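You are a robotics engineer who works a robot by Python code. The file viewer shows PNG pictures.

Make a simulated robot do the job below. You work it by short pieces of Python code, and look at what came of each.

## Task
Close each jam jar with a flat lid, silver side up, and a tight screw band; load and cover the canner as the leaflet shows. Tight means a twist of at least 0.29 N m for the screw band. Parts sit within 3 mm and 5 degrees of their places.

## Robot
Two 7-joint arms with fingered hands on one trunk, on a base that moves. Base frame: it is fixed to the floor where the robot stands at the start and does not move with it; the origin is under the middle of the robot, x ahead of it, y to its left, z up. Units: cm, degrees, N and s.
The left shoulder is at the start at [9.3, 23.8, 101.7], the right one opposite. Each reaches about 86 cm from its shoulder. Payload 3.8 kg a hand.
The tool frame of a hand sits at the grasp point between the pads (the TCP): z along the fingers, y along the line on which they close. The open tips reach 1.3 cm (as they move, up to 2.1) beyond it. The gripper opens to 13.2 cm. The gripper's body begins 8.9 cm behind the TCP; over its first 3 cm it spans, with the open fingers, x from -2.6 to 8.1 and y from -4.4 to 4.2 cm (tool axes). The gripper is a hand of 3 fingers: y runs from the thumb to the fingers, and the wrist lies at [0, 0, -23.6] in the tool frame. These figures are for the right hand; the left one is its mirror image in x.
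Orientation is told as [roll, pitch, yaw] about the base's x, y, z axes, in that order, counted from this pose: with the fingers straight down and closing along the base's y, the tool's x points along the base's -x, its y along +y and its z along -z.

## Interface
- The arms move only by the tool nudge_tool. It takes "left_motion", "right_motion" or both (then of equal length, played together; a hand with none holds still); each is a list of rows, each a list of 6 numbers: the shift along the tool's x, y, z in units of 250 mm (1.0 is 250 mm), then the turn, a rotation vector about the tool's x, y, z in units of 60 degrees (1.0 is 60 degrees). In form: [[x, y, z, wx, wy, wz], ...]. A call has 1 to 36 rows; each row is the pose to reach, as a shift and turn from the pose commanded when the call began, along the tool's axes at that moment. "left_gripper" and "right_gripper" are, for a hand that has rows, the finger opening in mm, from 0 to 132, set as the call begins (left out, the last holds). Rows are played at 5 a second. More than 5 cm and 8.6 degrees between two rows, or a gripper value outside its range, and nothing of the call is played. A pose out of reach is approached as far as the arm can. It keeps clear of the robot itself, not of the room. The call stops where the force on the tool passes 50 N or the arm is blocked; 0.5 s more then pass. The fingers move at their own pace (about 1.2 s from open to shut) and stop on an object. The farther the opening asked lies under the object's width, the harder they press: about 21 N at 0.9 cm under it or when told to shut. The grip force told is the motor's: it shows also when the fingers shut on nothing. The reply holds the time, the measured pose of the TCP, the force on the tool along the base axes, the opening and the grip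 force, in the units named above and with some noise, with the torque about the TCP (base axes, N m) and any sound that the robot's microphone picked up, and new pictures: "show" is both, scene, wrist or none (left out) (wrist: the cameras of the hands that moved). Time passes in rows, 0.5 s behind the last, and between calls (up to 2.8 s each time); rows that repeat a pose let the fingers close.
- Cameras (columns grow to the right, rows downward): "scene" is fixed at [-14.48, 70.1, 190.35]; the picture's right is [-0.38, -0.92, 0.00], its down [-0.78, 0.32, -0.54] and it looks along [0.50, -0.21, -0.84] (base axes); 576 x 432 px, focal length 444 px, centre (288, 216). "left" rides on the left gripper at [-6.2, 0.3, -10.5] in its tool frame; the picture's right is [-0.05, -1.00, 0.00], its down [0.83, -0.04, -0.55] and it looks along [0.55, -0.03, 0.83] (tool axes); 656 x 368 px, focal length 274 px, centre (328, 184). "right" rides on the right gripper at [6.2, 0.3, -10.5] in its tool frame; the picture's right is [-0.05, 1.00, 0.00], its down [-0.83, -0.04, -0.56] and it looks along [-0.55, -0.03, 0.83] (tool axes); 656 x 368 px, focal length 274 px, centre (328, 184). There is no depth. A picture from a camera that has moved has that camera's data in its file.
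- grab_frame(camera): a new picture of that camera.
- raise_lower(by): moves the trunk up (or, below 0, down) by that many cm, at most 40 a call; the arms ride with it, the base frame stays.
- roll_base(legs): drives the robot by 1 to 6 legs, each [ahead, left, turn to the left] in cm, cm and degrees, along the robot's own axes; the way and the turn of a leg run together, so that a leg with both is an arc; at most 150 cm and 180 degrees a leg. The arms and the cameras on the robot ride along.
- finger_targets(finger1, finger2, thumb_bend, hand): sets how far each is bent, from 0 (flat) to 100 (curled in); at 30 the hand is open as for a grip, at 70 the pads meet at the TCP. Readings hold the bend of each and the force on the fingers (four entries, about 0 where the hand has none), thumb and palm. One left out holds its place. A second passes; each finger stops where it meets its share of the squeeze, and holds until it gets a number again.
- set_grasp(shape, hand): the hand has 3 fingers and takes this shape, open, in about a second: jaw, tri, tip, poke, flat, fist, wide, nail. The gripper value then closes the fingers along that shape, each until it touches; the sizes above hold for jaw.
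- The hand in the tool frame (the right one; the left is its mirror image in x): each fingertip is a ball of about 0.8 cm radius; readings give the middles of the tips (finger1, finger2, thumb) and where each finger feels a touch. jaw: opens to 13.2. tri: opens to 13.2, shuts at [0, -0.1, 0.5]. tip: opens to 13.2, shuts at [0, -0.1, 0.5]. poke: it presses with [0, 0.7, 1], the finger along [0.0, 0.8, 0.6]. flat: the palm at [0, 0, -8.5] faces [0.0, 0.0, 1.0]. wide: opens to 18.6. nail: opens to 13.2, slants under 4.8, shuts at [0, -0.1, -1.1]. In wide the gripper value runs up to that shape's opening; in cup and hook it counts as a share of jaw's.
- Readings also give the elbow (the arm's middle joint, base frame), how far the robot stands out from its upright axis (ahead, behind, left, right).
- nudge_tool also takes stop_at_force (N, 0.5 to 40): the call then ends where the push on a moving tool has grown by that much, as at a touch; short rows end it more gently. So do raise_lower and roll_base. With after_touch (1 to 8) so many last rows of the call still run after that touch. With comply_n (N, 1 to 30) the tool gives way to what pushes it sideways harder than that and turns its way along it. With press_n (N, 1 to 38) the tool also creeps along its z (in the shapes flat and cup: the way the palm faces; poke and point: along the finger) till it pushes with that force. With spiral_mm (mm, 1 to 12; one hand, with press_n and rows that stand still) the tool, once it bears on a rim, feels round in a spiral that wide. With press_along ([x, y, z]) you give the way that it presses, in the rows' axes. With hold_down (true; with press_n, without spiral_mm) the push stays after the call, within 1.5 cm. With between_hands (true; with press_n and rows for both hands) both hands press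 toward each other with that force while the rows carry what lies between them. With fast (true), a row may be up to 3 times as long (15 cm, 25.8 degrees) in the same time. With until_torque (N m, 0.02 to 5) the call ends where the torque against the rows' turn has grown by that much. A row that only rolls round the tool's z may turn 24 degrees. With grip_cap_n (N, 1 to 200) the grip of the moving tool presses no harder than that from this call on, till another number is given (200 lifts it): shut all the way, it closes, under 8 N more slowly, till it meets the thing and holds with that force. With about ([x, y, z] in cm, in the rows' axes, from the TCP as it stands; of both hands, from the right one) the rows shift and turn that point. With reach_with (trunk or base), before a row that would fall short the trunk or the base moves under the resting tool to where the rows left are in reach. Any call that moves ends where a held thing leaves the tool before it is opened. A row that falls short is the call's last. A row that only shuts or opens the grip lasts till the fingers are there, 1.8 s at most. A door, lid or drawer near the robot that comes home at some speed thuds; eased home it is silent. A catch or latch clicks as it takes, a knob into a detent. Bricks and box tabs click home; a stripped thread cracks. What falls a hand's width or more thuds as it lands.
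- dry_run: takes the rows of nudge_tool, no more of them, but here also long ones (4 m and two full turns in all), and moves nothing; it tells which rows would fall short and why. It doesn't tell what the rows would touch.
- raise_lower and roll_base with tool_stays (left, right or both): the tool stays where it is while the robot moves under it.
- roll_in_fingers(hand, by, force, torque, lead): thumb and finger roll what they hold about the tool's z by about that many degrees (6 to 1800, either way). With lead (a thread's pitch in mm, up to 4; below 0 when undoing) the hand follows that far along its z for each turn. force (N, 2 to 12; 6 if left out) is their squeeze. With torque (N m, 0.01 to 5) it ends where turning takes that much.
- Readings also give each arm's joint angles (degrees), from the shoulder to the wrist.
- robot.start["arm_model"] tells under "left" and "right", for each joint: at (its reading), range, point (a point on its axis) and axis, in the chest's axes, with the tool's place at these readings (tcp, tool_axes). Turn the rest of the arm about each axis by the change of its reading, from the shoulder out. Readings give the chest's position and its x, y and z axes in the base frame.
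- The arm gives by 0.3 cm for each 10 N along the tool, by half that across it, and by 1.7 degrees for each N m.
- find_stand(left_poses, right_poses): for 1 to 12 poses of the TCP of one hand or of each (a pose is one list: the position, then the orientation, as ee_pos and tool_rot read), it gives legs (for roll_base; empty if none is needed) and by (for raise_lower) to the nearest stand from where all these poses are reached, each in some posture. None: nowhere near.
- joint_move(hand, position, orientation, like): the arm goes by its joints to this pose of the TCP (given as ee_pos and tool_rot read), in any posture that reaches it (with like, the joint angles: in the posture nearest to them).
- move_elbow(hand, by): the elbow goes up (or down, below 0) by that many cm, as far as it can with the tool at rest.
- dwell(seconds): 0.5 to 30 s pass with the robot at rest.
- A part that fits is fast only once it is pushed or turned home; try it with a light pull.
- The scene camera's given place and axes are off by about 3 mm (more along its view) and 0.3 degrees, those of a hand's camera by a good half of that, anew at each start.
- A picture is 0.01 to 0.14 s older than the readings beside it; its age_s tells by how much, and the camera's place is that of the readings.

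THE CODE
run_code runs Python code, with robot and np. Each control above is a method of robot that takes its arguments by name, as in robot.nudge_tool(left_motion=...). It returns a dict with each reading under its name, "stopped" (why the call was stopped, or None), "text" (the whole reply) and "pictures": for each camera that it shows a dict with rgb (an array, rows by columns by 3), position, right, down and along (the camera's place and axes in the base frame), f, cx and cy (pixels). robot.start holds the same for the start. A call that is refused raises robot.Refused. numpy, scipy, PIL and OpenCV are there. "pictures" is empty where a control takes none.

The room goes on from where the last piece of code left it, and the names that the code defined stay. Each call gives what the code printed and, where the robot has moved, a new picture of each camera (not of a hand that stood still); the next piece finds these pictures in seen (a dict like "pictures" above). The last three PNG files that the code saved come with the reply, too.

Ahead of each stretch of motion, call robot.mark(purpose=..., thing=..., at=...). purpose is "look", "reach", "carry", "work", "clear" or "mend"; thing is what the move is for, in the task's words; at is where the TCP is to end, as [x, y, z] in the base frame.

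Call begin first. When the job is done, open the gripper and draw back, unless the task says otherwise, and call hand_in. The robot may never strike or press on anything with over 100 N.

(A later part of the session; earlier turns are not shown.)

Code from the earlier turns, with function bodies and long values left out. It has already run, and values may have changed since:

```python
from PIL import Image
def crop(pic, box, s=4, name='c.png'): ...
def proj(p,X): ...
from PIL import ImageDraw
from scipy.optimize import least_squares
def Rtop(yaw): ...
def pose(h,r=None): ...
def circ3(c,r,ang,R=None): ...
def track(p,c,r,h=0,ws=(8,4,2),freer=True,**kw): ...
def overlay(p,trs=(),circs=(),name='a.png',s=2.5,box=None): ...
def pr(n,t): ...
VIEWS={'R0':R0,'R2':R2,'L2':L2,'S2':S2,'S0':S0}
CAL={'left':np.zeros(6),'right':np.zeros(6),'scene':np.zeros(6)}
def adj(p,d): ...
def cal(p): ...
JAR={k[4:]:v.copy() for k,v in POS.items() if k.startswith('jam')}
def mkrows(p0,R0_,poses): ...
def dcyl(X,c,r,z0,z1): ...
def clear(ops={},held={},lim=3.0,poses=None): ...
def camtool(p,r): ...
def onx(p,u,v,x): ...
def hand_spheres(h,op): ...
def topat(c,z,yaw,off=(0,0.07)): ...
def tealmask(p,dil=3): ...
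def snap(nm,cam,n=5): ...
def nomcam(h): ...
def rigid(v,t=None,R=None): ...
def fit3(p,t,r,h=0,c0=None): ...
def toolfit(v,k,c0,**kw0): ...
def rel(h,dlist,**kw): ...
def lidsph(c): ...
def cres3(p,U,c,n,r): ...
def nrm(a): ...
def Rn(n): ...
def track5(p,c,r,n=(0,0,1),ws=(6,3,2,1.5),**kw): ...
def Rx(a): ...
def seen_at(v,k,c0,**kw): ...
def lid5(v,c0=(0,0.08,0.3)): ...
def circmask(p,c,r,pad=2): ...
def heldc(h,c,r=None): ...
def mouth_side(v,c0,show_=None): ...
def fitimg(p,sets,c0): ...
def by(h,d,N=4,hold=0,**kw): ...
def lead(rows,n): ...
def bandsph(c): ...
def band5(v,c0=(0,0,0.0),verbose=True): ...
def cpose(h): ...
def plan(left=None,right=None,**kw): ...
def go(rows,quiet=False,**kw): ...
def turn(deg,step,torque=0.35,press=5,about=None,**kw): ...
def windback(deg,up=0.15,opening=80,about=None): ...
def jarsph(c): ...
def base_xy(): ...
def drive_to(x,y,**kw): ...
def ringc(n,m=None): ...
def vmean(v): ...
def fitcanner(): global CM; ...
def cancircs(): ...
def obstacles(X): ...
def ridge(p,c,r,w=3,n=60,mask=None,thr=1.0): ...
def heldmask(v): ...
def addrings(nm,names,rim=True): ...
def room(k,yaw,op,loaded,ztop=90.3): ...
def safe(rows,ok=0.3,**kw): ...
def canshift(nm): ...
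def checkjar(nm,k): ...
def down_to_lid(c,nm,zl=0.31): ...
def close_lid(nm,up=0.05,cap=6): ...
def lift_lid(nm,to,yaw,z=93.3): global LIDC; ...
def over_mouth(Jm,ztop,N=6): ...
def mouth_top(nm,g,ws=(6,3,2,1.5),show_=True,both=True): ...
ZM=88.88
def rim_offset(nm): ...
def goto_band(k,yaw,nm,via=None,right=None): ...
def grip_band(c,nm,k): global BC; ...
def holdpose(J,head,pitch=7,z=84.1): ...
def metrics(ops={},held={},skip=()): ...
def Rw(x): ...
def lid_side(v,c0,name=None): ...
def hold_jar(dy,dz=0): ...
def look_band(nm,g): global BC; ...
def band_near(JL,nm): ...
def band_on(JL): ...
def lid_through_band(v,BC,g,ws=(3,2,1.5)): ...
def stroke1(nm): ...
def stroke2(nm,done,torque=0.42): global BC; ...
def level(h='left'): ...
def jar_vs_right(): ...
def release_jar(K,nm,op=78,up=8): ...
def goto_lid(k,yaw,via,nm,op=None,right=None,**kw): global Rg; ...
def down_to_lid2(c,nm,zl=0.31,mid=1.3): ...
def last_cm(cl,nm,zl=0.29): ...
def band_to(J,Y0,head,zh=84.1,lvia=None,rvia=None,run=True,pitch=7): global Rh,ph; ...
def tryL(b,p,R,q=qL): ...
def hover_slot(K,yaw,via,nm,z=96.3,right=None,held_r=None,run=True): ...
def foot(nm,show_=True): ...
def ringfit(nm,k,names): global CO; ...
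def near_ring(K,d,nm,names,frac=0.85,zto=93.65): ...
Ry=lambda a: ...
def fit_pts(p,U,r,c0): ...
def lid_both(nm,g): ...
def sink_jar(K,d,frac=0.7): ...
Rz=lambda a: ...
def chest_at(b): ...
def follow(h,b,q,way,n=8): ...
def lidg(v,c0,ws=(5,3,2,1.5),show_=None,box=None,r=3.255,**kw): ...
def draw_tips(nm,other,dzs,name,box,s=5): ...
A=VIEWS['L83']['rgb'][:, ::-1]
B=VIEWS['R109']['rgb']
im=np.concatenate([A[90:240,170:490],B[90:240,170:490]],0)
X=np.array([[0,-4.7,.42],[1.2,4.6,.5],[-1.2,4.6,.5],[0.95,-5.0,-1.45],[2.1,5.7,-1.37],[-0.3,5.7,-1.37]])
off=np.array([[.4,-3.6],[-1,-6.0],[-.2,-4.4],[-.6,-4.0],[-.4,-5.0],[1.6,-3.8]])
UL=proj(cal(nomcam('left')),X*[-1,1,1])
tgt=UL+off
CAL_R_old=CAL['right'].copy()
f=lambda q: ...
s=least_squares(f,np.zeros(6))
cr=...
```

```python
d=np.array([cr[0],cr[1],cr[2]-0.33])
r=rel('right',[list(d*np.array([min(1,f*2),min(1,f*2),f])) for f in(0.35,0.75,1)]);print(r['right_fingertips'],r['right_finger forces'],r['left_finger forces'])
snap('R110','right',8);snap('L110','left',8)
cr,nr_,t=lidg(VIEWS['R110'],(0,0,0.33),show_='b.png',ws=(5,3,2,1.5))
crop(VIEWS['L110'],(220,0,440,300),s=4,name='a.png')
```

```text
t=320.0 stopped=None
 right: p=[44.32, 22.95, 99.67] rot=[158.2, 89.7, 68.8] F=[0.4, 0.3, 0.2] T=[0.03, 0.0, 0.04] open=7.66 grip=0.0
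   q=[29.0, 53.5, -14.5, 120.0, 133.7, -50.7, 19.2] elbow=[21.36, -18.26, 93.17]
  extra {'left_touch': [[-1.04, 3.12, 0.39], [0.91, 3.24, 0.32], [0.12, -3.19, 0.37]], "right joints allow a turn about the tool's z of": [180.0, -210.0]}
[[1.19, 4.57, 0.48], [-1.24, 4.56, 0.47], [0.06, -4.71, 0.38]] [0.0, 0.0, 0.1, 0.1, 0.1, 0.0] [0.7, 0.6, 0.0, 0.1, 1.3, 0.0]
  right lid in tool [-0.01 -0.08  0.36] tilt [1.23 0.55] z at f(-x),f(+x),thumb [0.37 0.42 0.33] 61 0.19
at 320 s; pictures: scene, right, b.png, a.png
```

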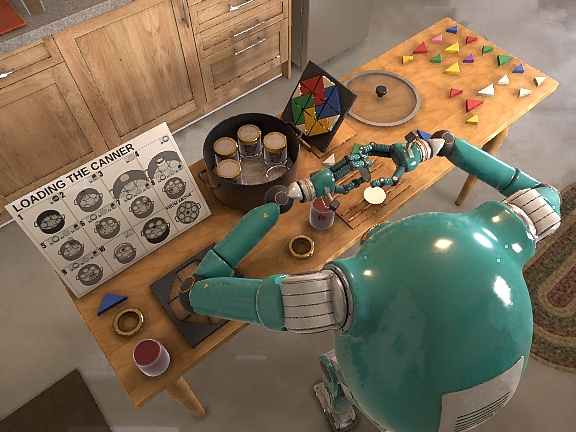

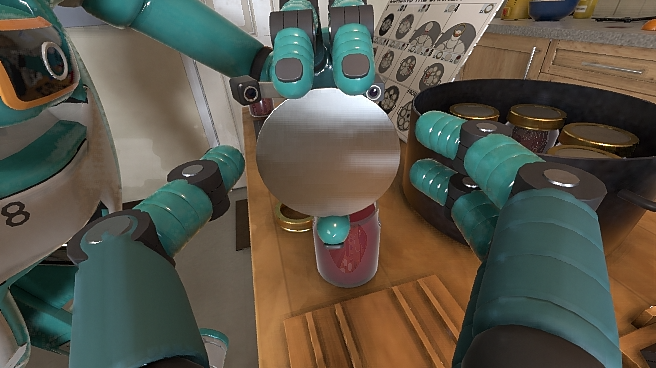

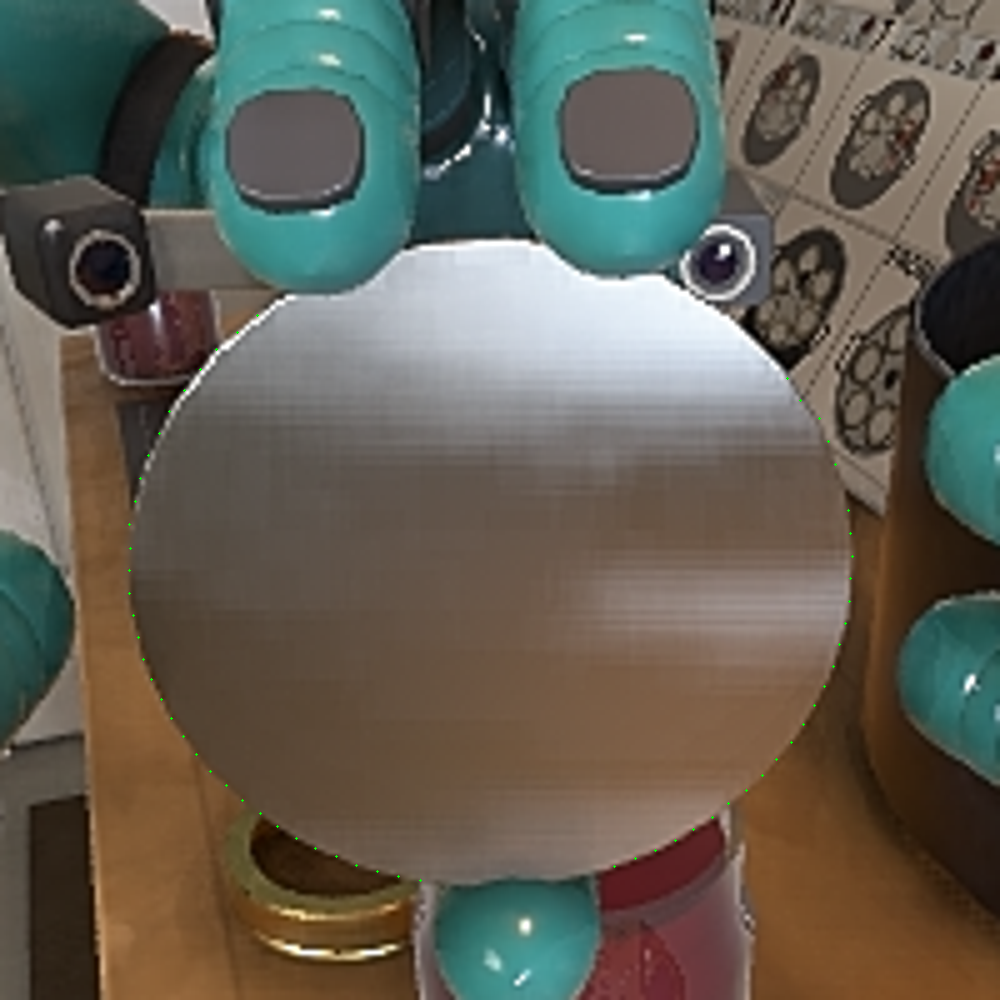

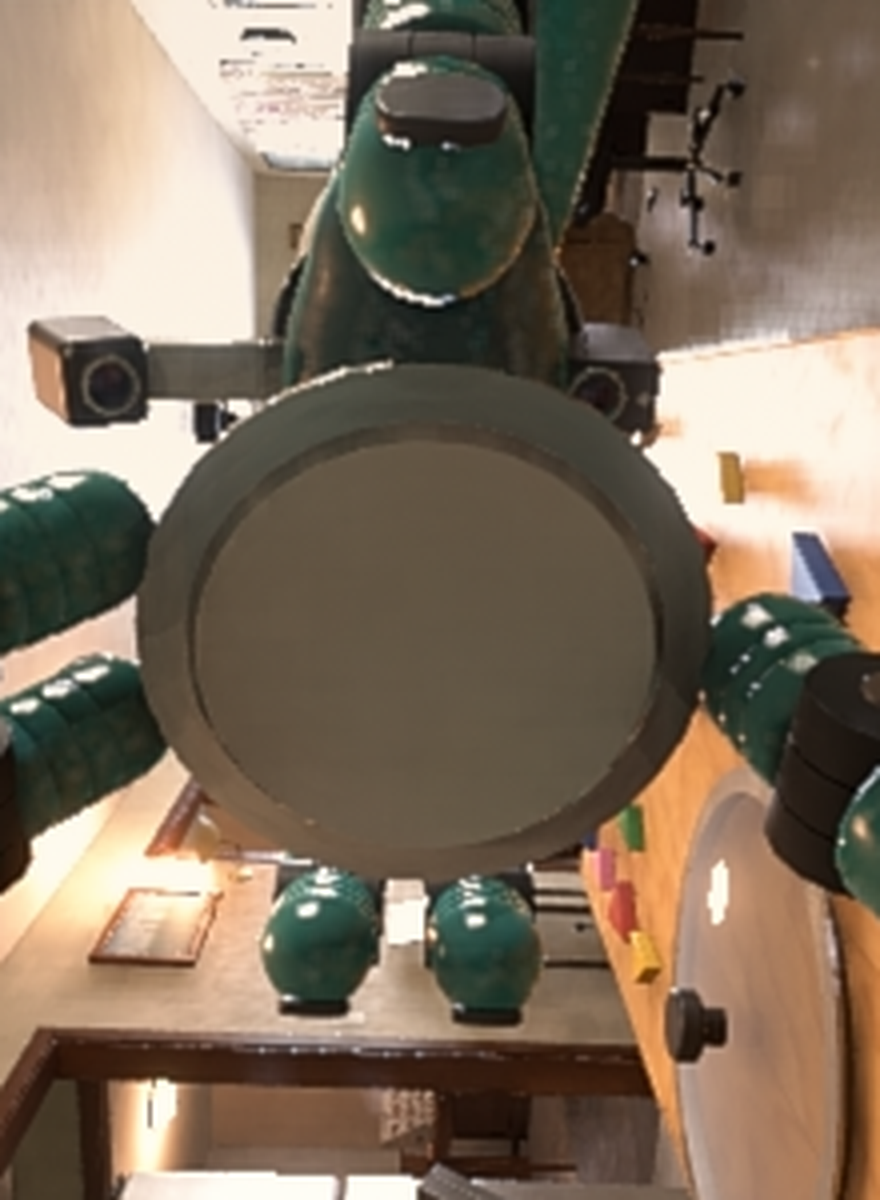

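```python
r=rel('right',[[0,-0.07,0.05]]*5,right_gripper=60,grip_cap_n=6);print(r['right_fingertips'],r['right_finger forces'],r['left_finger forces'])
snap('R111','right',8);snap('L111','left',8)
cr,nr_,t=lidg(VIEWS['R111'],(0,0,0.33),show_='b.png',ws=(3,2,1.5))
crop(VIEWS['L111'],(220,0,440,300),s=4,name='a.png')
```

```text
t=322.0 stopped=None
 right: p=[44.19, 22.95, 99.7] rot=[171.8, 89.7, 82.5] F=[0.0, 0.0, 0.4] T=[0.03, -0.01, 0.01] open=6.11 grip=0.0
   q=[28.8, 53.6, -14.5, 120.2, 133.6, -50.5, 19.3] elbow=[21.36, -18.26, 93.17]
  extra {'left_mean force': [-0.18, -0.13, -0.12], 'left_touch': [[-0.98, 3.11, 0.41], [0.85, 3.1, 0.26], [0.09, -3.16, 0.37]], 'right_mean force': [0.3, 0.08, 0.18], 'right_touch': [[1.07, 3.11, 0.43], [-0.94, 3.2, 0.49], [-0.14, -3.25, 0.37]], "right joints allow a turn about the tool's z of": [180.0, -210.0]}
[[1.22, 3.83, 0.47], [-1.16, 3.91, 0.49], [-0.01, -4.05, 0.38]] [0.4, 0.9, 0.1, 0.1, 1.0, 0.0] [0.8, 0.5, 0.0, 0.0, 1.3, 0.1]
  right lid in tool [-0.01 -0.06  0.35] tilt [ 1.36 -0.03] z at f(-x),f(+x),thumb [0.33 0.38 0.36] 43 0.15
at 322 s; pictures: scene, right, b.png, a.png
```

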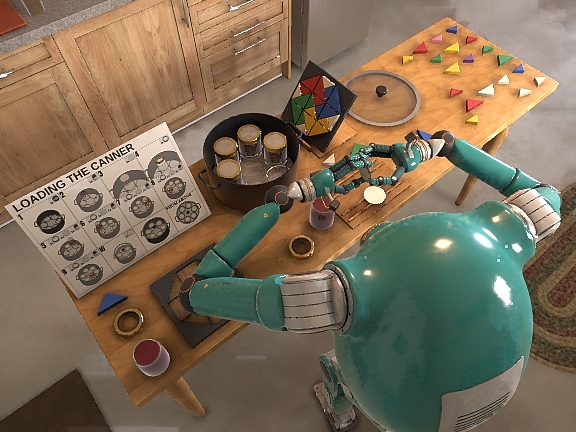

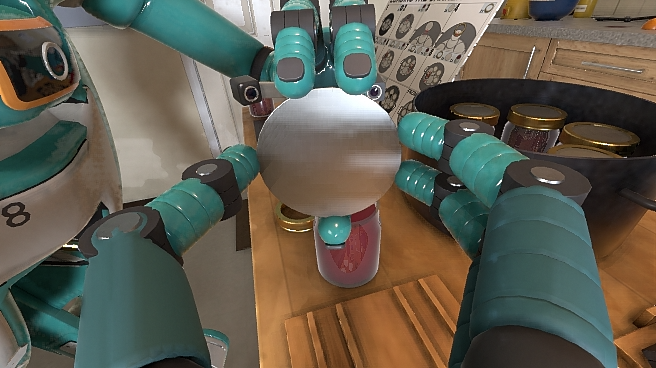

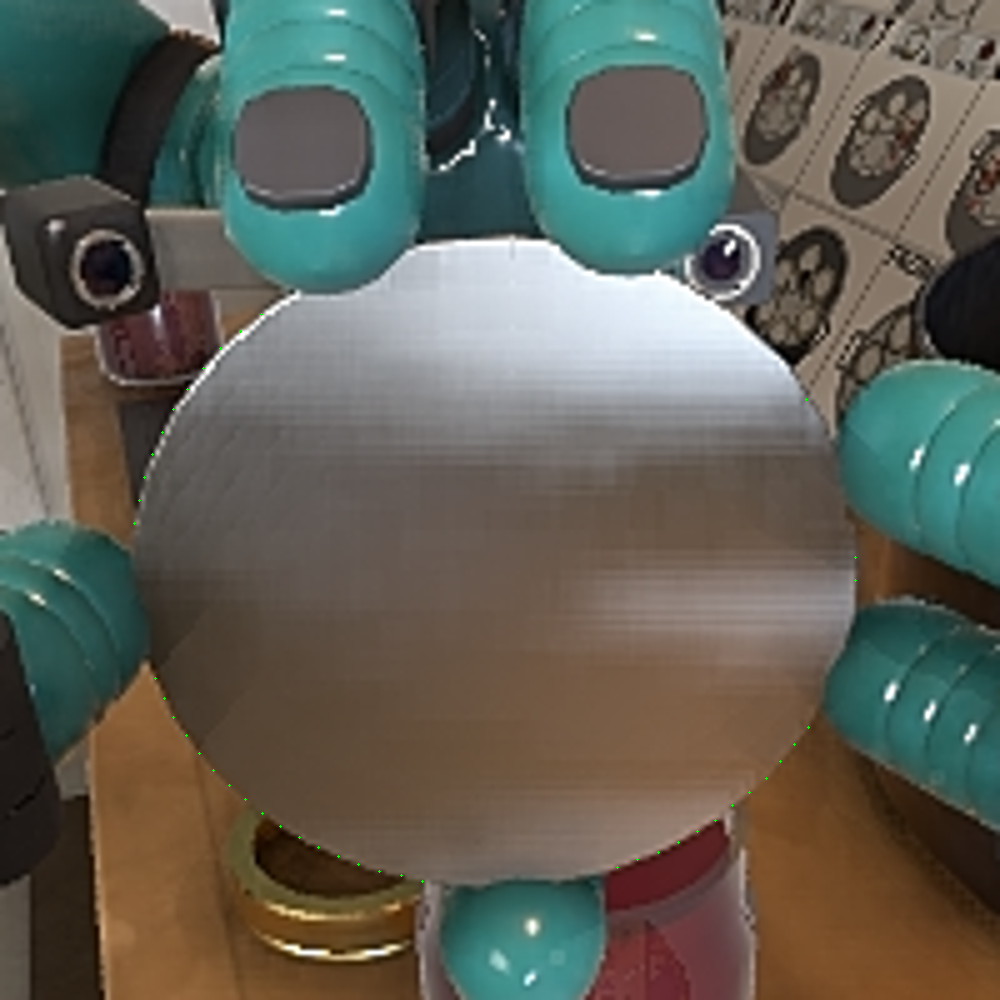

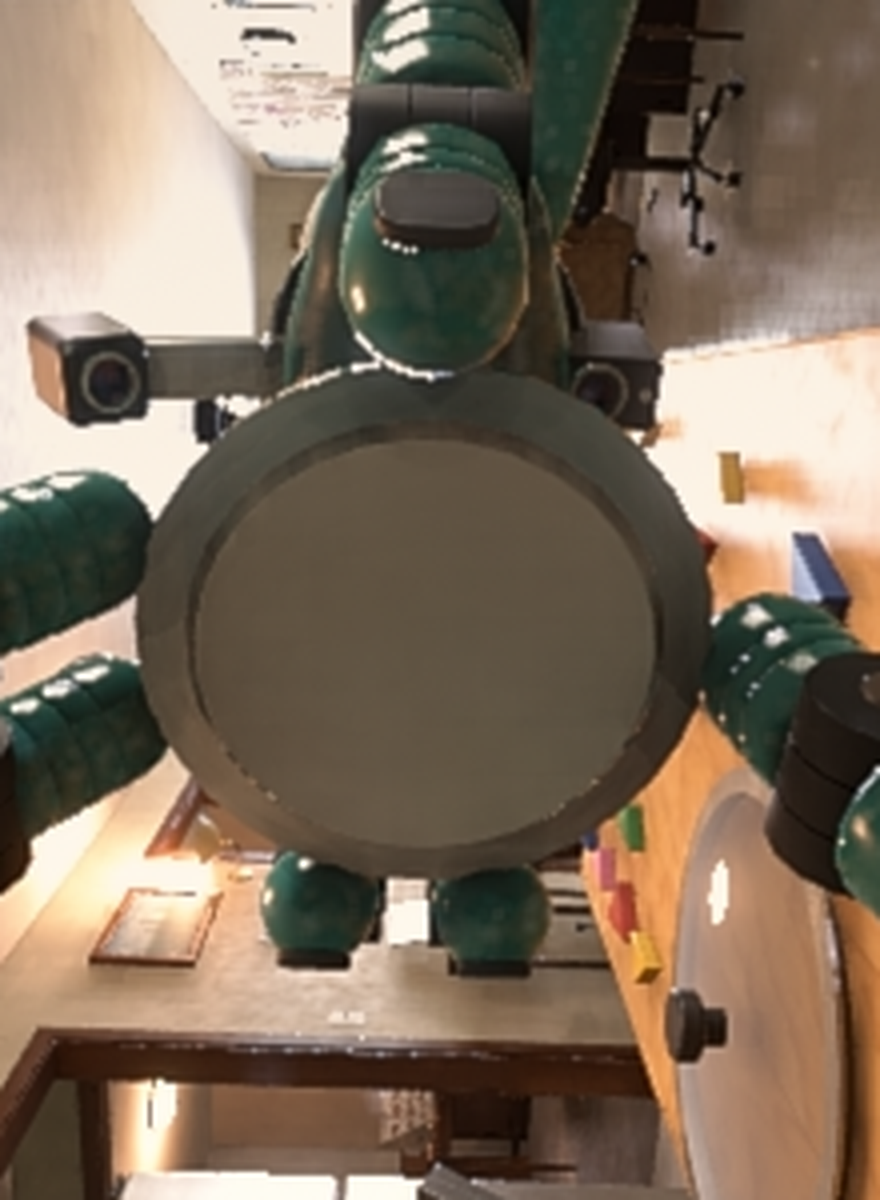

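```python
r=rel('left',[[0,0,0]]*4+[[0,0,-0.6],[0,0,-1.6],[0,0,-2.6]],left_gripper=84);print(r['right_fingertips'],r['right_finger forces'],r.get('right_touch'))
snap('R112','right',8)
cr,nr_,t=lidg(VIEWS['R112'],(0,-0.05,0.35),show_='b.png',ws=(3,2,1.5))
```

```text
t=324.7 stopped=None
 left: p=[44.33, 26.32, 99.49] rot=[90.0, 0.3, 179.9] F=[-0.4, 0.8, -0.7] T=[0.03, 0.0, -0.03] open=8.33 grip=0.1
   q=[45.0, 49.6, -36.4, 122.1, -57.7, 31.0, 117.1] elbow=[28.4, 74.62, 93.65]
  extra {"left joints allow a turn about the tool's z of": [300.0, -170.0]}
[[1.25, 3.85, 0.57], [-1.22, 3.89, 0.53], [-0.04, -3.9, 0.41]] [0.3, 1.5, 0.1, 0.0, 1.9, 0.0] [[1.02, 3.05, 0.57], [-0.9, 3.2, 0.5], [-0.18, -3.21, 0.35]]
  right lid in tool [ 0.02 -0.06  0.33] tilt [4.64 0.97] z at f(-x),f(+x),thumb [0.31 0.47 0.28] 51 0.16
at 325 s; pictures: scene, left, b.png
```

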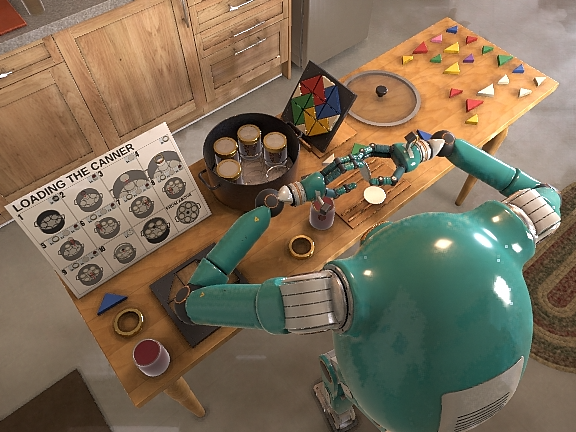

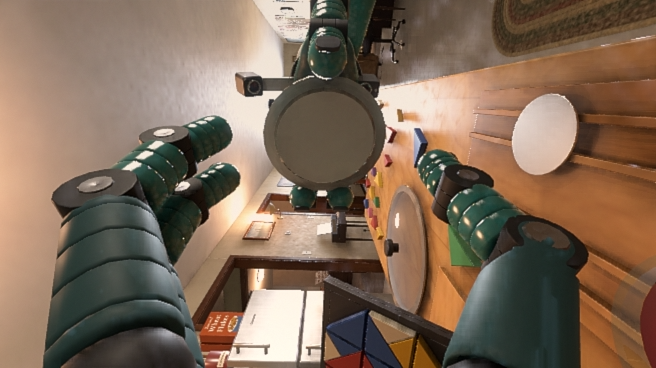

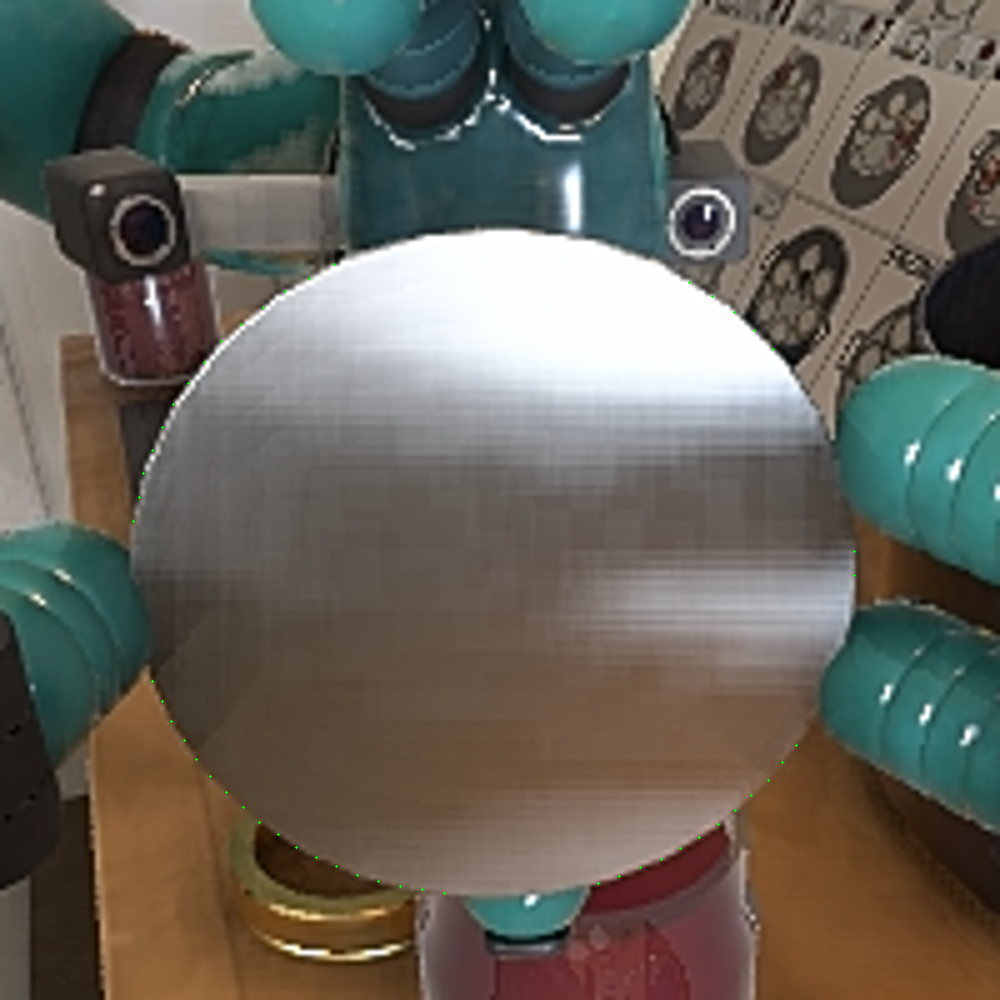

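```python
LIDR=np.array([0.02,-0.06,0.33])
pl,Rl=cpose('left');pr_,Rr=cpose('right');J2=JAR['J2']
Rt=Rtop(-90)@Ry(4.0)@Rx(-0.9);pt=np.r_[J2[:2],92.5]-Rt@LIDR
left=[(pl+[0,4,0],Rl),(np.array([42,55,97.5]),Rtop(100))]
right=[(np.array([45.2,31.5,96.5]),Rt@Ry(18)),(pt,Rt)]
print(np.round((Rt@Ry(18))[:,2],2))
rows=plan(left=left,right=right,vmax=2.2,wmax=6.0,blend=1.5)
ok=safe(rows,held={'right':lidsph(LIDR)});print(ok,len(rows['left_motion']))
print({k:round(float(v),1) for k,v in metrics(held={'right':lidsph(LIDR)}).items() if v<5 or k[1]=='wrist'})
for (a,Ra),(b_,Rb) in list(zip(plan.poses['left'],plan.poses['right']))[::3]: print(a,Ra[:,2].round(2),b_,Rb[:,2].round(2))
```

```text
[ 0.01  0.37 -0.93]
 clear left {}
 clear right {'J2': (2.3, 25)}
 hands apart 2.5 1
True 25
{('left', 'J2'): 3.3, ('left', 'wrist'): 31.0, ('right', 'J2'): 2.3, ('right', 'wrist'): 33.1, 'apart': 2.5}
[44.33 27.01 99.49] [-0. -1.  0.] [44.2  23.11 99.64] [-0.01  1.   -0.02]
[44.26 30.57 99.43] [-0.03 -1.   -0.04] [44.31 24.07 99.28] [-0.    0.99 -0.15]
[43.94 34.49 99.15] [-0.16 -0.96 -0.23] [44.49 25.56 98.72] [-0.    0.94 -0.35]
[43.58 38.31 98.85] [-0.26 -0.86 -0.45] [44.67 27.08 98.15] [ 0.    0.84 -0.54]
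[43.22 42.12 98.54] [-0.29 -0.7  -0.65] [44.86 28.61 97.58] [ 0.01  0.71 -0.71]
[42.86 45.94 98.23] [-0.27 -0.51 -0.82] [45.04 30.14 97.01] [ 0.01  0.54 -0.84]
[42.49 49.76 97.92] [-0.19 -0.29 -0.94] [45.23 31.69 95.98] [ 0.01  0.35 -0.94]
[42.17 53.21 97.64] [-0.07 -0.1  -0.99] [45.44 33.16 93.99] [ 0.02  0.17 -0.99]
[42.  55.  97.5] [-0. -0. -1.] [45.55 33.93 92.83] [ 0.02  0.07 -1.  ]
at 325 s; pictures: scene
```

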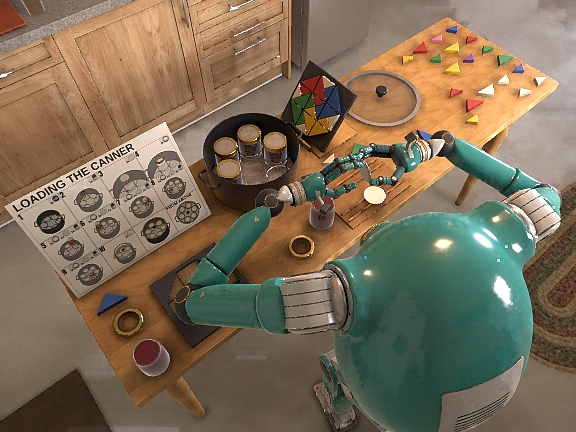

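```python
robot.mark(purpose='carry',thing='flat lid',at=[45.5,34.0,89.4])
r=go(rows);print(r['right_fingertips'],r['right_finger forces'])
snap('R113','right',8)
cr,nr_,t=lidg(VIEWS['R113'],LIDR,show_='b.png',ws=(3,2,1.5));print('lid normal',np.degrees((pose('right')[1]@nr_)[:2]))
```

```text
t=330.2 stopped=None
 left: p=[41.94, 55.06, 97.5] rot=[-0.1, -0.1, 100.0] F=[-0.3, 0.4, -0.3] T=[-0.01, -0.02, 0.0] open=8.33 grip=0.1
   q=[72.9, 80.6, -33.8, 133.1, -78.9, 102.3, 81.0] elbow=[29.92, 81.85, 114.7]
 right: p=[45.51, 34.04, 92.83] rot=[0.8, 4.1, -89.9] F=[-0.5, -0.8, 0.9] T=[0.0, 0.03, 0.02] open=6.0 grip=0.0
   q=[103.0, 34.1, -68.2, 108.4, 88.9, -90.7, 95.8] elbow=[45.31, 2.14, 114.28]
  extra {'right_touch': [[0.99, 3.07, 0.4], [-0.97, 3.23, 0.5], [-0.08, -3.2, 0.45]], "left joints allow a turn about the tool's z of": [250.0, -90.0], "right joints allow a turn about the tool's z of": [70.0, -260.0]}
[[1.19, 3.81, 0.55], [-1.22, 3.89, 0.53], [-0.04, -3.9, 0.41]] [0.3, 1.3, 0.1, 0.1, 1.7, 0.1]
  right lid in tool [ 0.04 -0.04  0.32] tilt [2.14 0.96] z at f(-x),f(+x),thumb [0.34 0.41 0.27] 69 0.32
lid normal [ 0.17 -1.96]
at 330 s; pictures: scene, right, left, b.png
```

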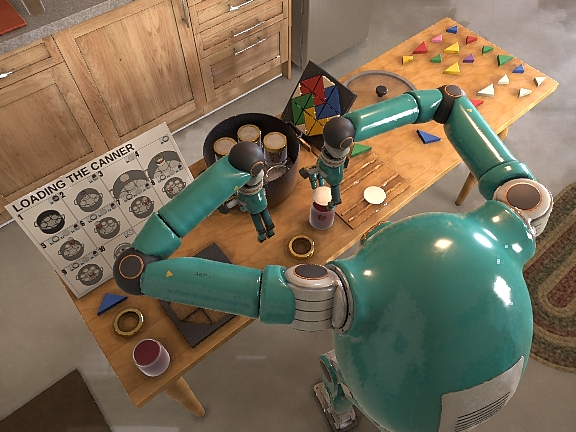

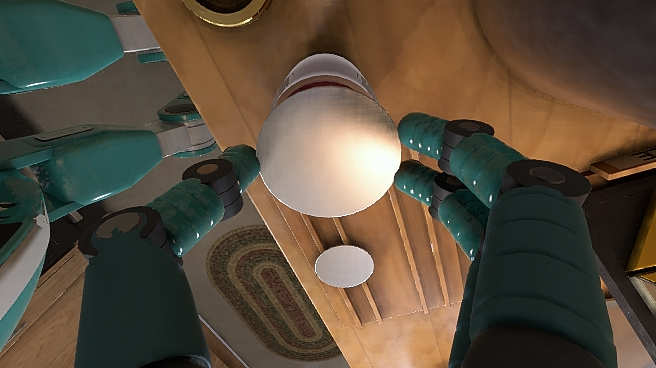

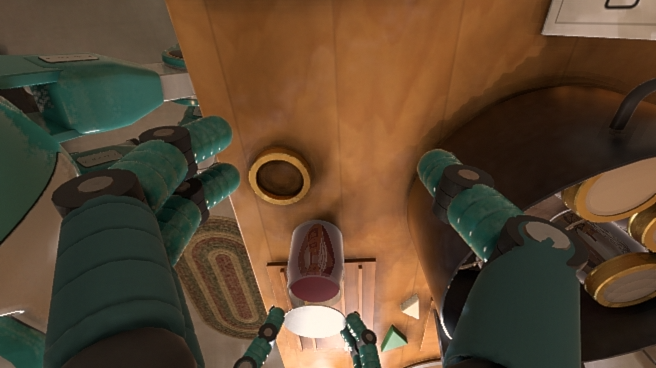

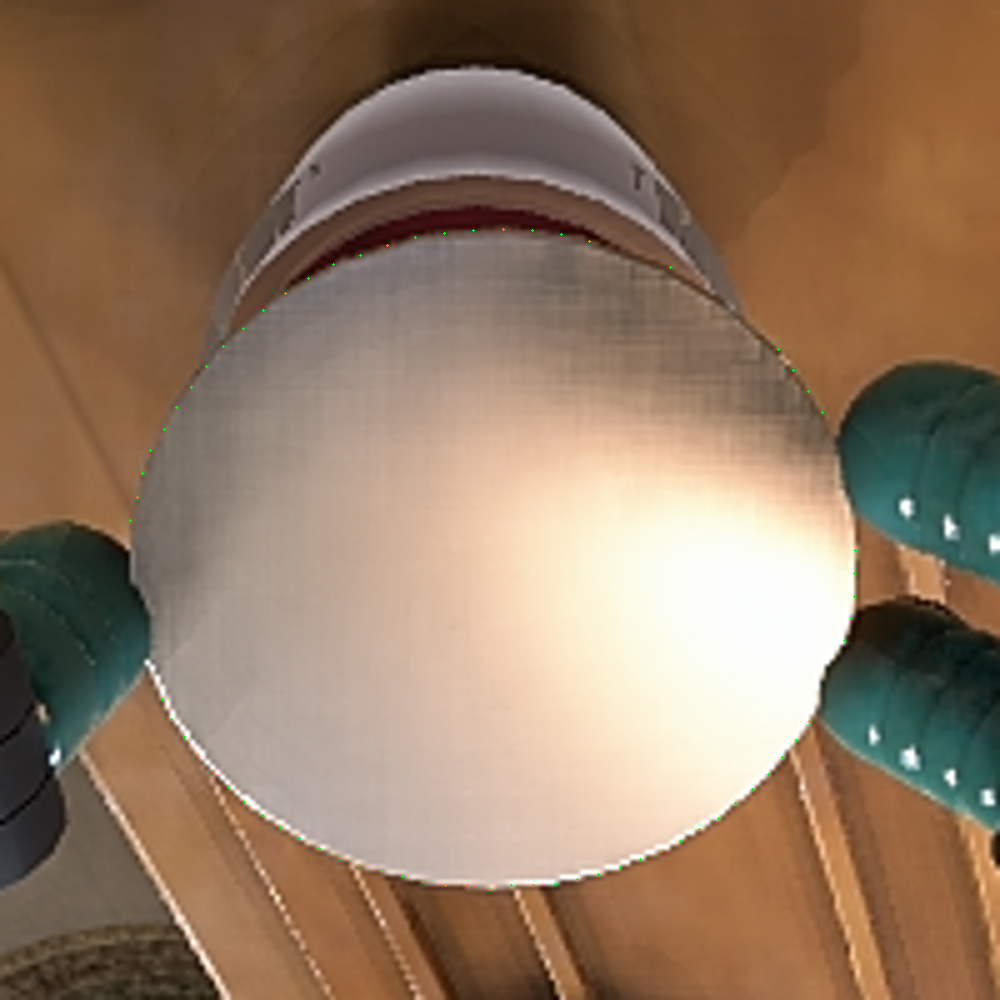

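```python
LIDR=np.array([0.03,-0.05,0.32])
def mouth_topR(nm,g,ws=(6,3,2,1.5),m_=2):
    v=VIEWS[nm];p=rigid(v);lc=heldc('right',LIDR,v['rd']);m=circmask(p,lc,3.255,m_)
    t=track(p,np.r_[g[:2],ZM],3.21,ws=ws,freer=False,side='near',chan=(-.5,0,1),sign=1,mask=m,n=150,thr=3);pr(' outer',t)
    overlay(p,[t],box=(240,30,420,150),s=7)
    if t is None: return None
    print(' mouth-lid',t['c']-lc);return t['c']
Jm=mouth_topR('R113',J2,ws=(4,3,2,1.5))
if Jm is not None and np.linalg.norm(Jm[:2]-J2[:2])<0.5:
    p0,Rc=cpose('right');Rm=pose('right')[1]@Ry(-1.3)
    r=go(plan(right=[(np.r_[Jm[:2],89.9]-Rm@LIDR,Rc@Ry(-1.3))],N=5));print(r['right_finger forces'])
    snap('R114','right',8);cr,nr_,t=lidg(VIEWS['R114'],LIDR,ws=(3,2,1.5));print('lid normal',np.degrees((pose('right')[1]@nr_)[:2]))
    J2_=mouth_topR('R114',Jm,ws=(3,2,1.5))
```

```text
outer (array([45.33, 34.03, 88.88]), 3.21, 39, 0.11)
 mouth-lid [-0.14 -0.06 -3.63]
t=331.7 stopped=None
 right: p=[45.44, 33.9, 90.28] rot=[0.7, 2.5, -89.9] F=[-1.0, -0.2, -0.9] T=[0.03, 0.0, -0.02] open=5.96 grip=0.0
   q=[101.3, 32.8, -70.6, 107.7, 86.3, -90.0, 95.8] elbow=[45.55, 2.96, 112.94]
  extra {'right_touch': [[0.99, 3.15, 0.63], [-0.89, 3.15, 0.54], [-0.08, -3.19, 0.51]], "right joints allow a turn about the tool's z of": [80.0, -260.0]}
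[0.6, 1.5, 0.0, 0.0, 1.8, 0.0]
  right lid in tool [ 0.04 -0.02  0.39] tilt [3.72 1.11] z at f(-x),f(+x),thumb [0.38 0.51 0.32] 72 0.28
lid normal [0.41 1.22]
 outer (array([45.26, 33.95, 88.88]), 3.21, 28, 0.17)
 mouth-lid [-0.13  0.   -1.08]
at 332 s; pictures: scene, right, a.png
```

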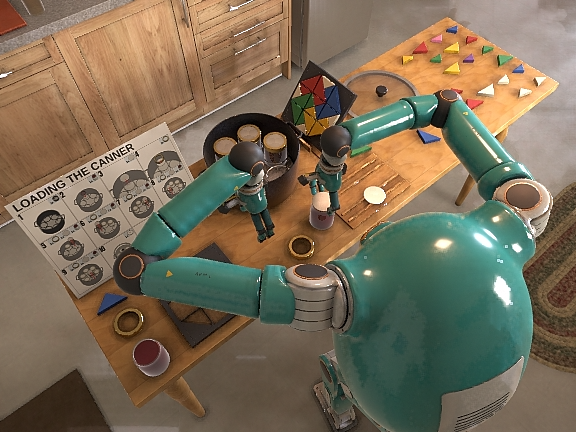

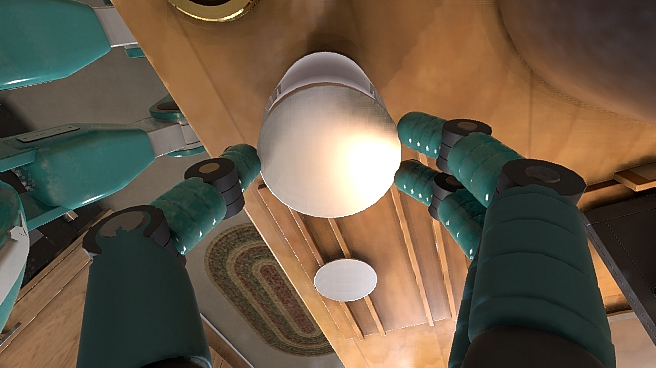

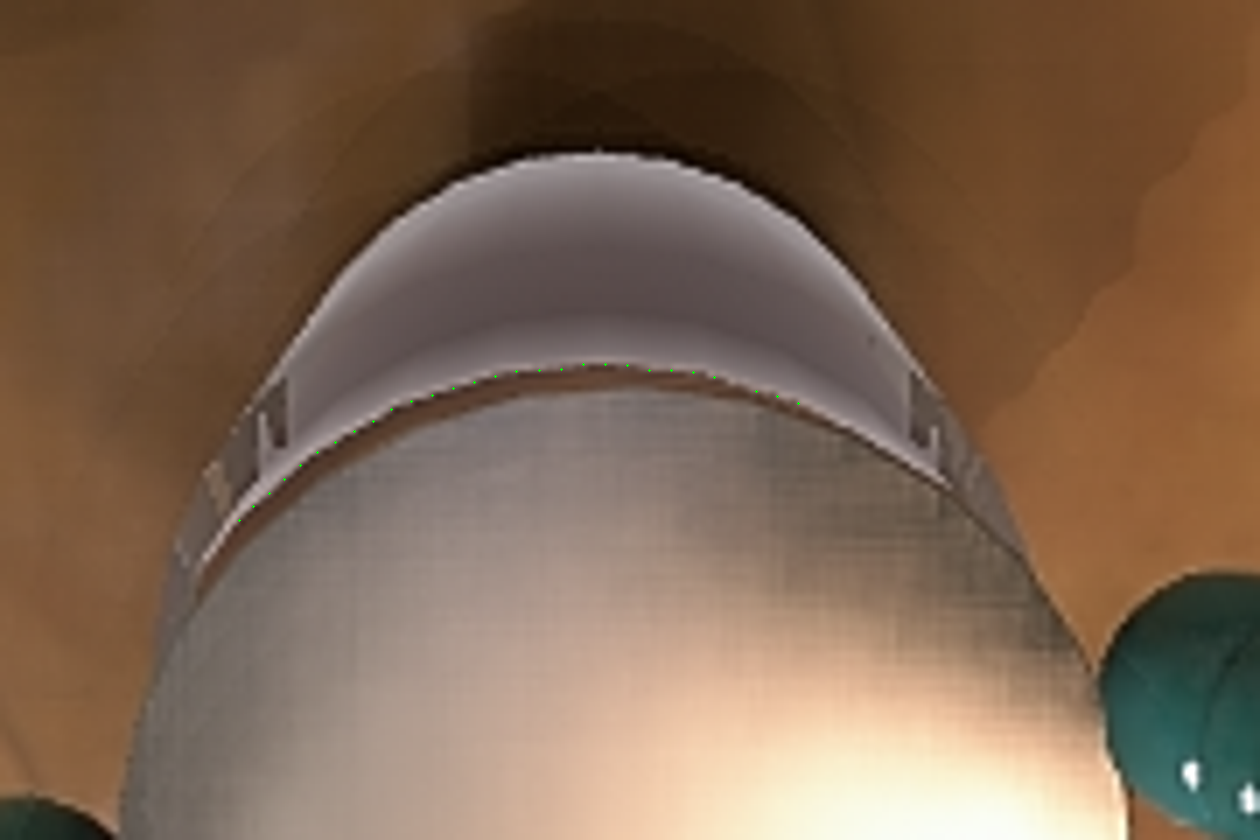

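```python
LIDR=np.array([0.04,-0.02,0.39])
p0,Rc=cpose('right');d=np.array([-0.16,-0.02,0])
ps=[(p0+d*f+[0,0,-z],Rc) for f,z in((0.7,0.15),(1,0.4),(1,0.65),(1,0.83))]
r=go({'right_motion':mkrows(p0,Rc,ps)});print(r['right_finger forces'],heldc('right',LIDR))
snap('R115','right',8);cr,nr_,t=lidg(VIEWS['R115'],LIDR,ws=(3,2,1.5));print('lid normal',np.degrees((pose('right')[1]@nr_)[:2]),heldc('right',cr))
J2_=mouth_topR('R115',Jm,ws=(3,2,1.5),m_=1)
snap('L115','left',8);crop(VIEWS['L115'],(270,210,370,330),s=8,name='b.png')
```

```text
t=332.8 stopped=None
 right: p=[45.36, 33.89, 89.38] rot=[0.7, 2.5, -89.9] F=[-0.2, 0.0, 0.1] T=[-0.01, -0.01, 0.01] open=5.99 grip=0.0
   q=[100.4, 32.6, -71.3, 108.0, 85.2, -89.4, 96.1] elbow=[45.19, 2.9, 112.11]
  extra {'right_touch': [[1.0, 3.03, 0.38], [-1.01, 3.2, 0.4], [0.0, -3.07, 0.21]], "right joints allow a turn about the tool's z of": [80.0, -260.0]}
[0.6, 1.4, 0.0, 0.0, 1.5, 0.0] [45.34 33.95 88.99]
  right lid in tool [ 0.08 -0.01  0.14] tilt [3.78 1.2 ] z at f(-x),f(+x),thumb [0.13 0.26 0.06] 70 0.3
lid normal [0.5  1.28] [45.35 33.97 89.25]
 outer None
at 333 s; pictures: scene, right, a.png, b.png
```

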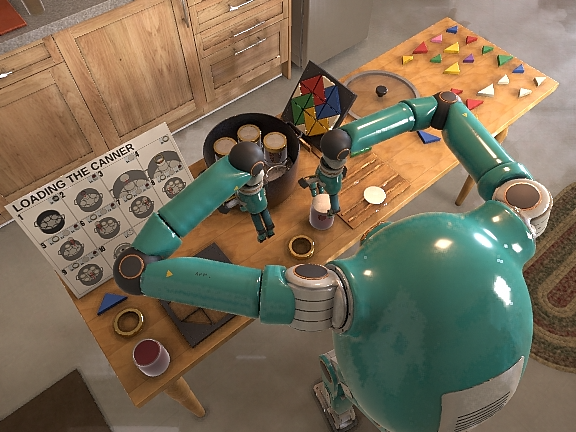

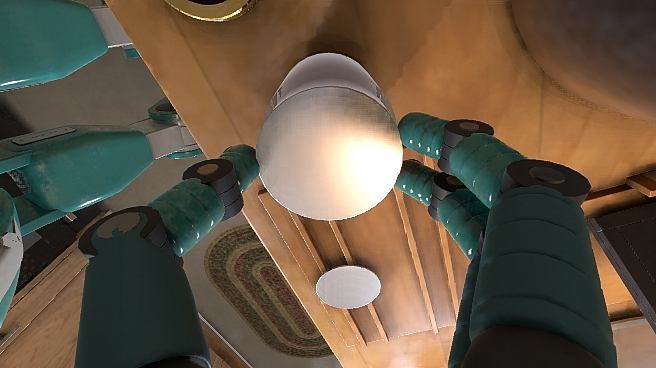

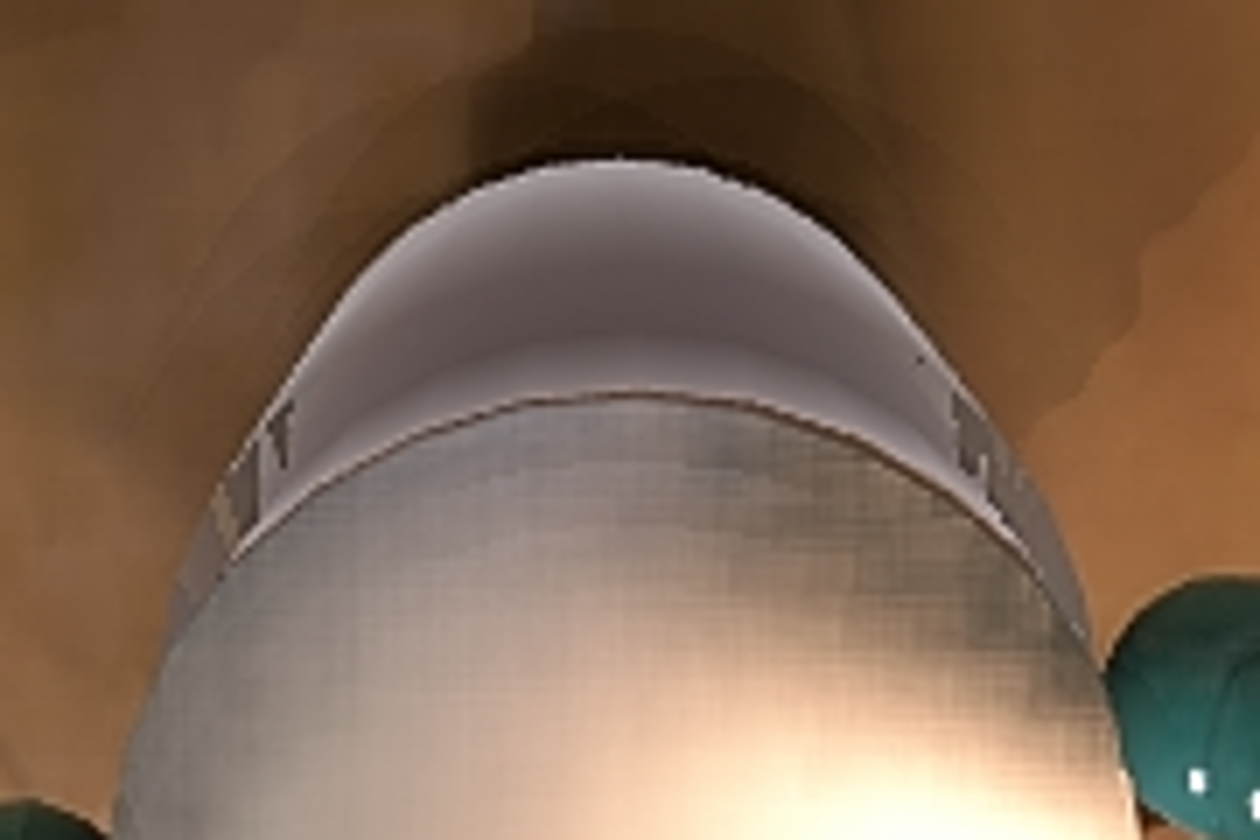

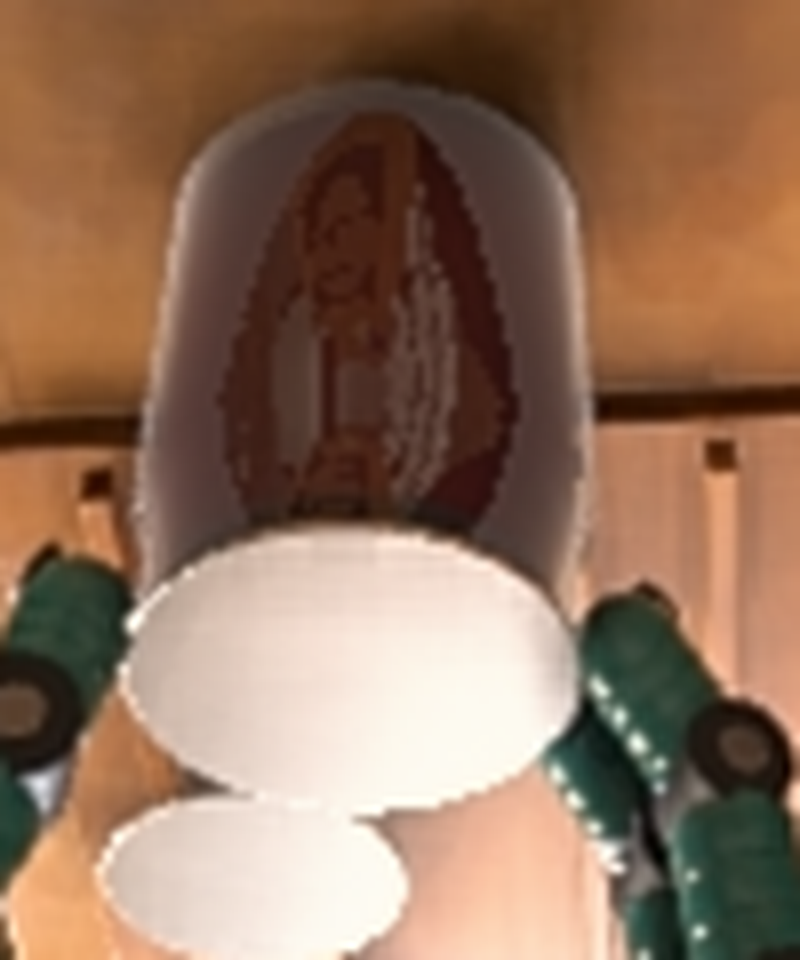

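```python
v=VIEWS['R112'];p=rigid(v);tl,Rl_=pose('left',v['rd'])
def intool(uv_,z):
    o=Rl_.T@(p['position']-tl);d=p['along']+p['right']*(uv_[0]-p['cx'])/p['f']+p['down']*(uv_[1]-p['cy'])/p['f'];d=Rl_.T@d
    return o+d*(z-o[2])/d[2]
print('stalk lens',intool((258.6,86),-10.5))
for z in(-11,-12,-14): print(z,'lens',intool((370.6,84.4),z),'outer',intool((380,85),z),'top',intool((374,68),z),'bottom',intool((374,92),z),'body edge',intool((363,85),z))
snap('S115','scene',8)
a=VIEWS['S54']['rgb'];b=VIEWS['S115']['rgb'];box=(385,10,570,150)
im=np.concatenate([a[box[1]:box[3],box[0]:box[2]],b[box[1]:box[3],box[0]:box[2]]],0);Image.fromarray(np.clip(im,0,255).astype(np.uint8)).resize((185*5,280*5),Image.BICUBIC).save('a.png')
crop(VIEWS['L115'],(0,0,656,368),s=2,name='b.png')
```

```text
stalk lens [ -6.35   0.54 -10.5 ]
-11 lens [  3.39   0.02 -11.  ] outer [  4.21  -0.08 -11.  ] top [  3.64   1.35 -11.  ] bottom [  3.71  -0.66 -11.  ] body edge [  2.72   0.   -11.  ]
-12 lens [  3.52  -0.23 -12.  ] outer [  4.37  -0.33 -12.  ] top [  3.78   1.16 -12.  ] bottom [  3.85  -0.93 -12.  ] body edge [  2.82  -0.25 -12.  ]
-14 lens [  3.77  -0.73 -14.  ] outer [  4.7   -0.84 -14.  ] top [  4.05   0.77 -14.  ] bottom [  4.13  -1.48 -14.  ] body edge [  3.03  -0.75 -14.  ]
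at 333 s; pictures: a.png, b.png
```

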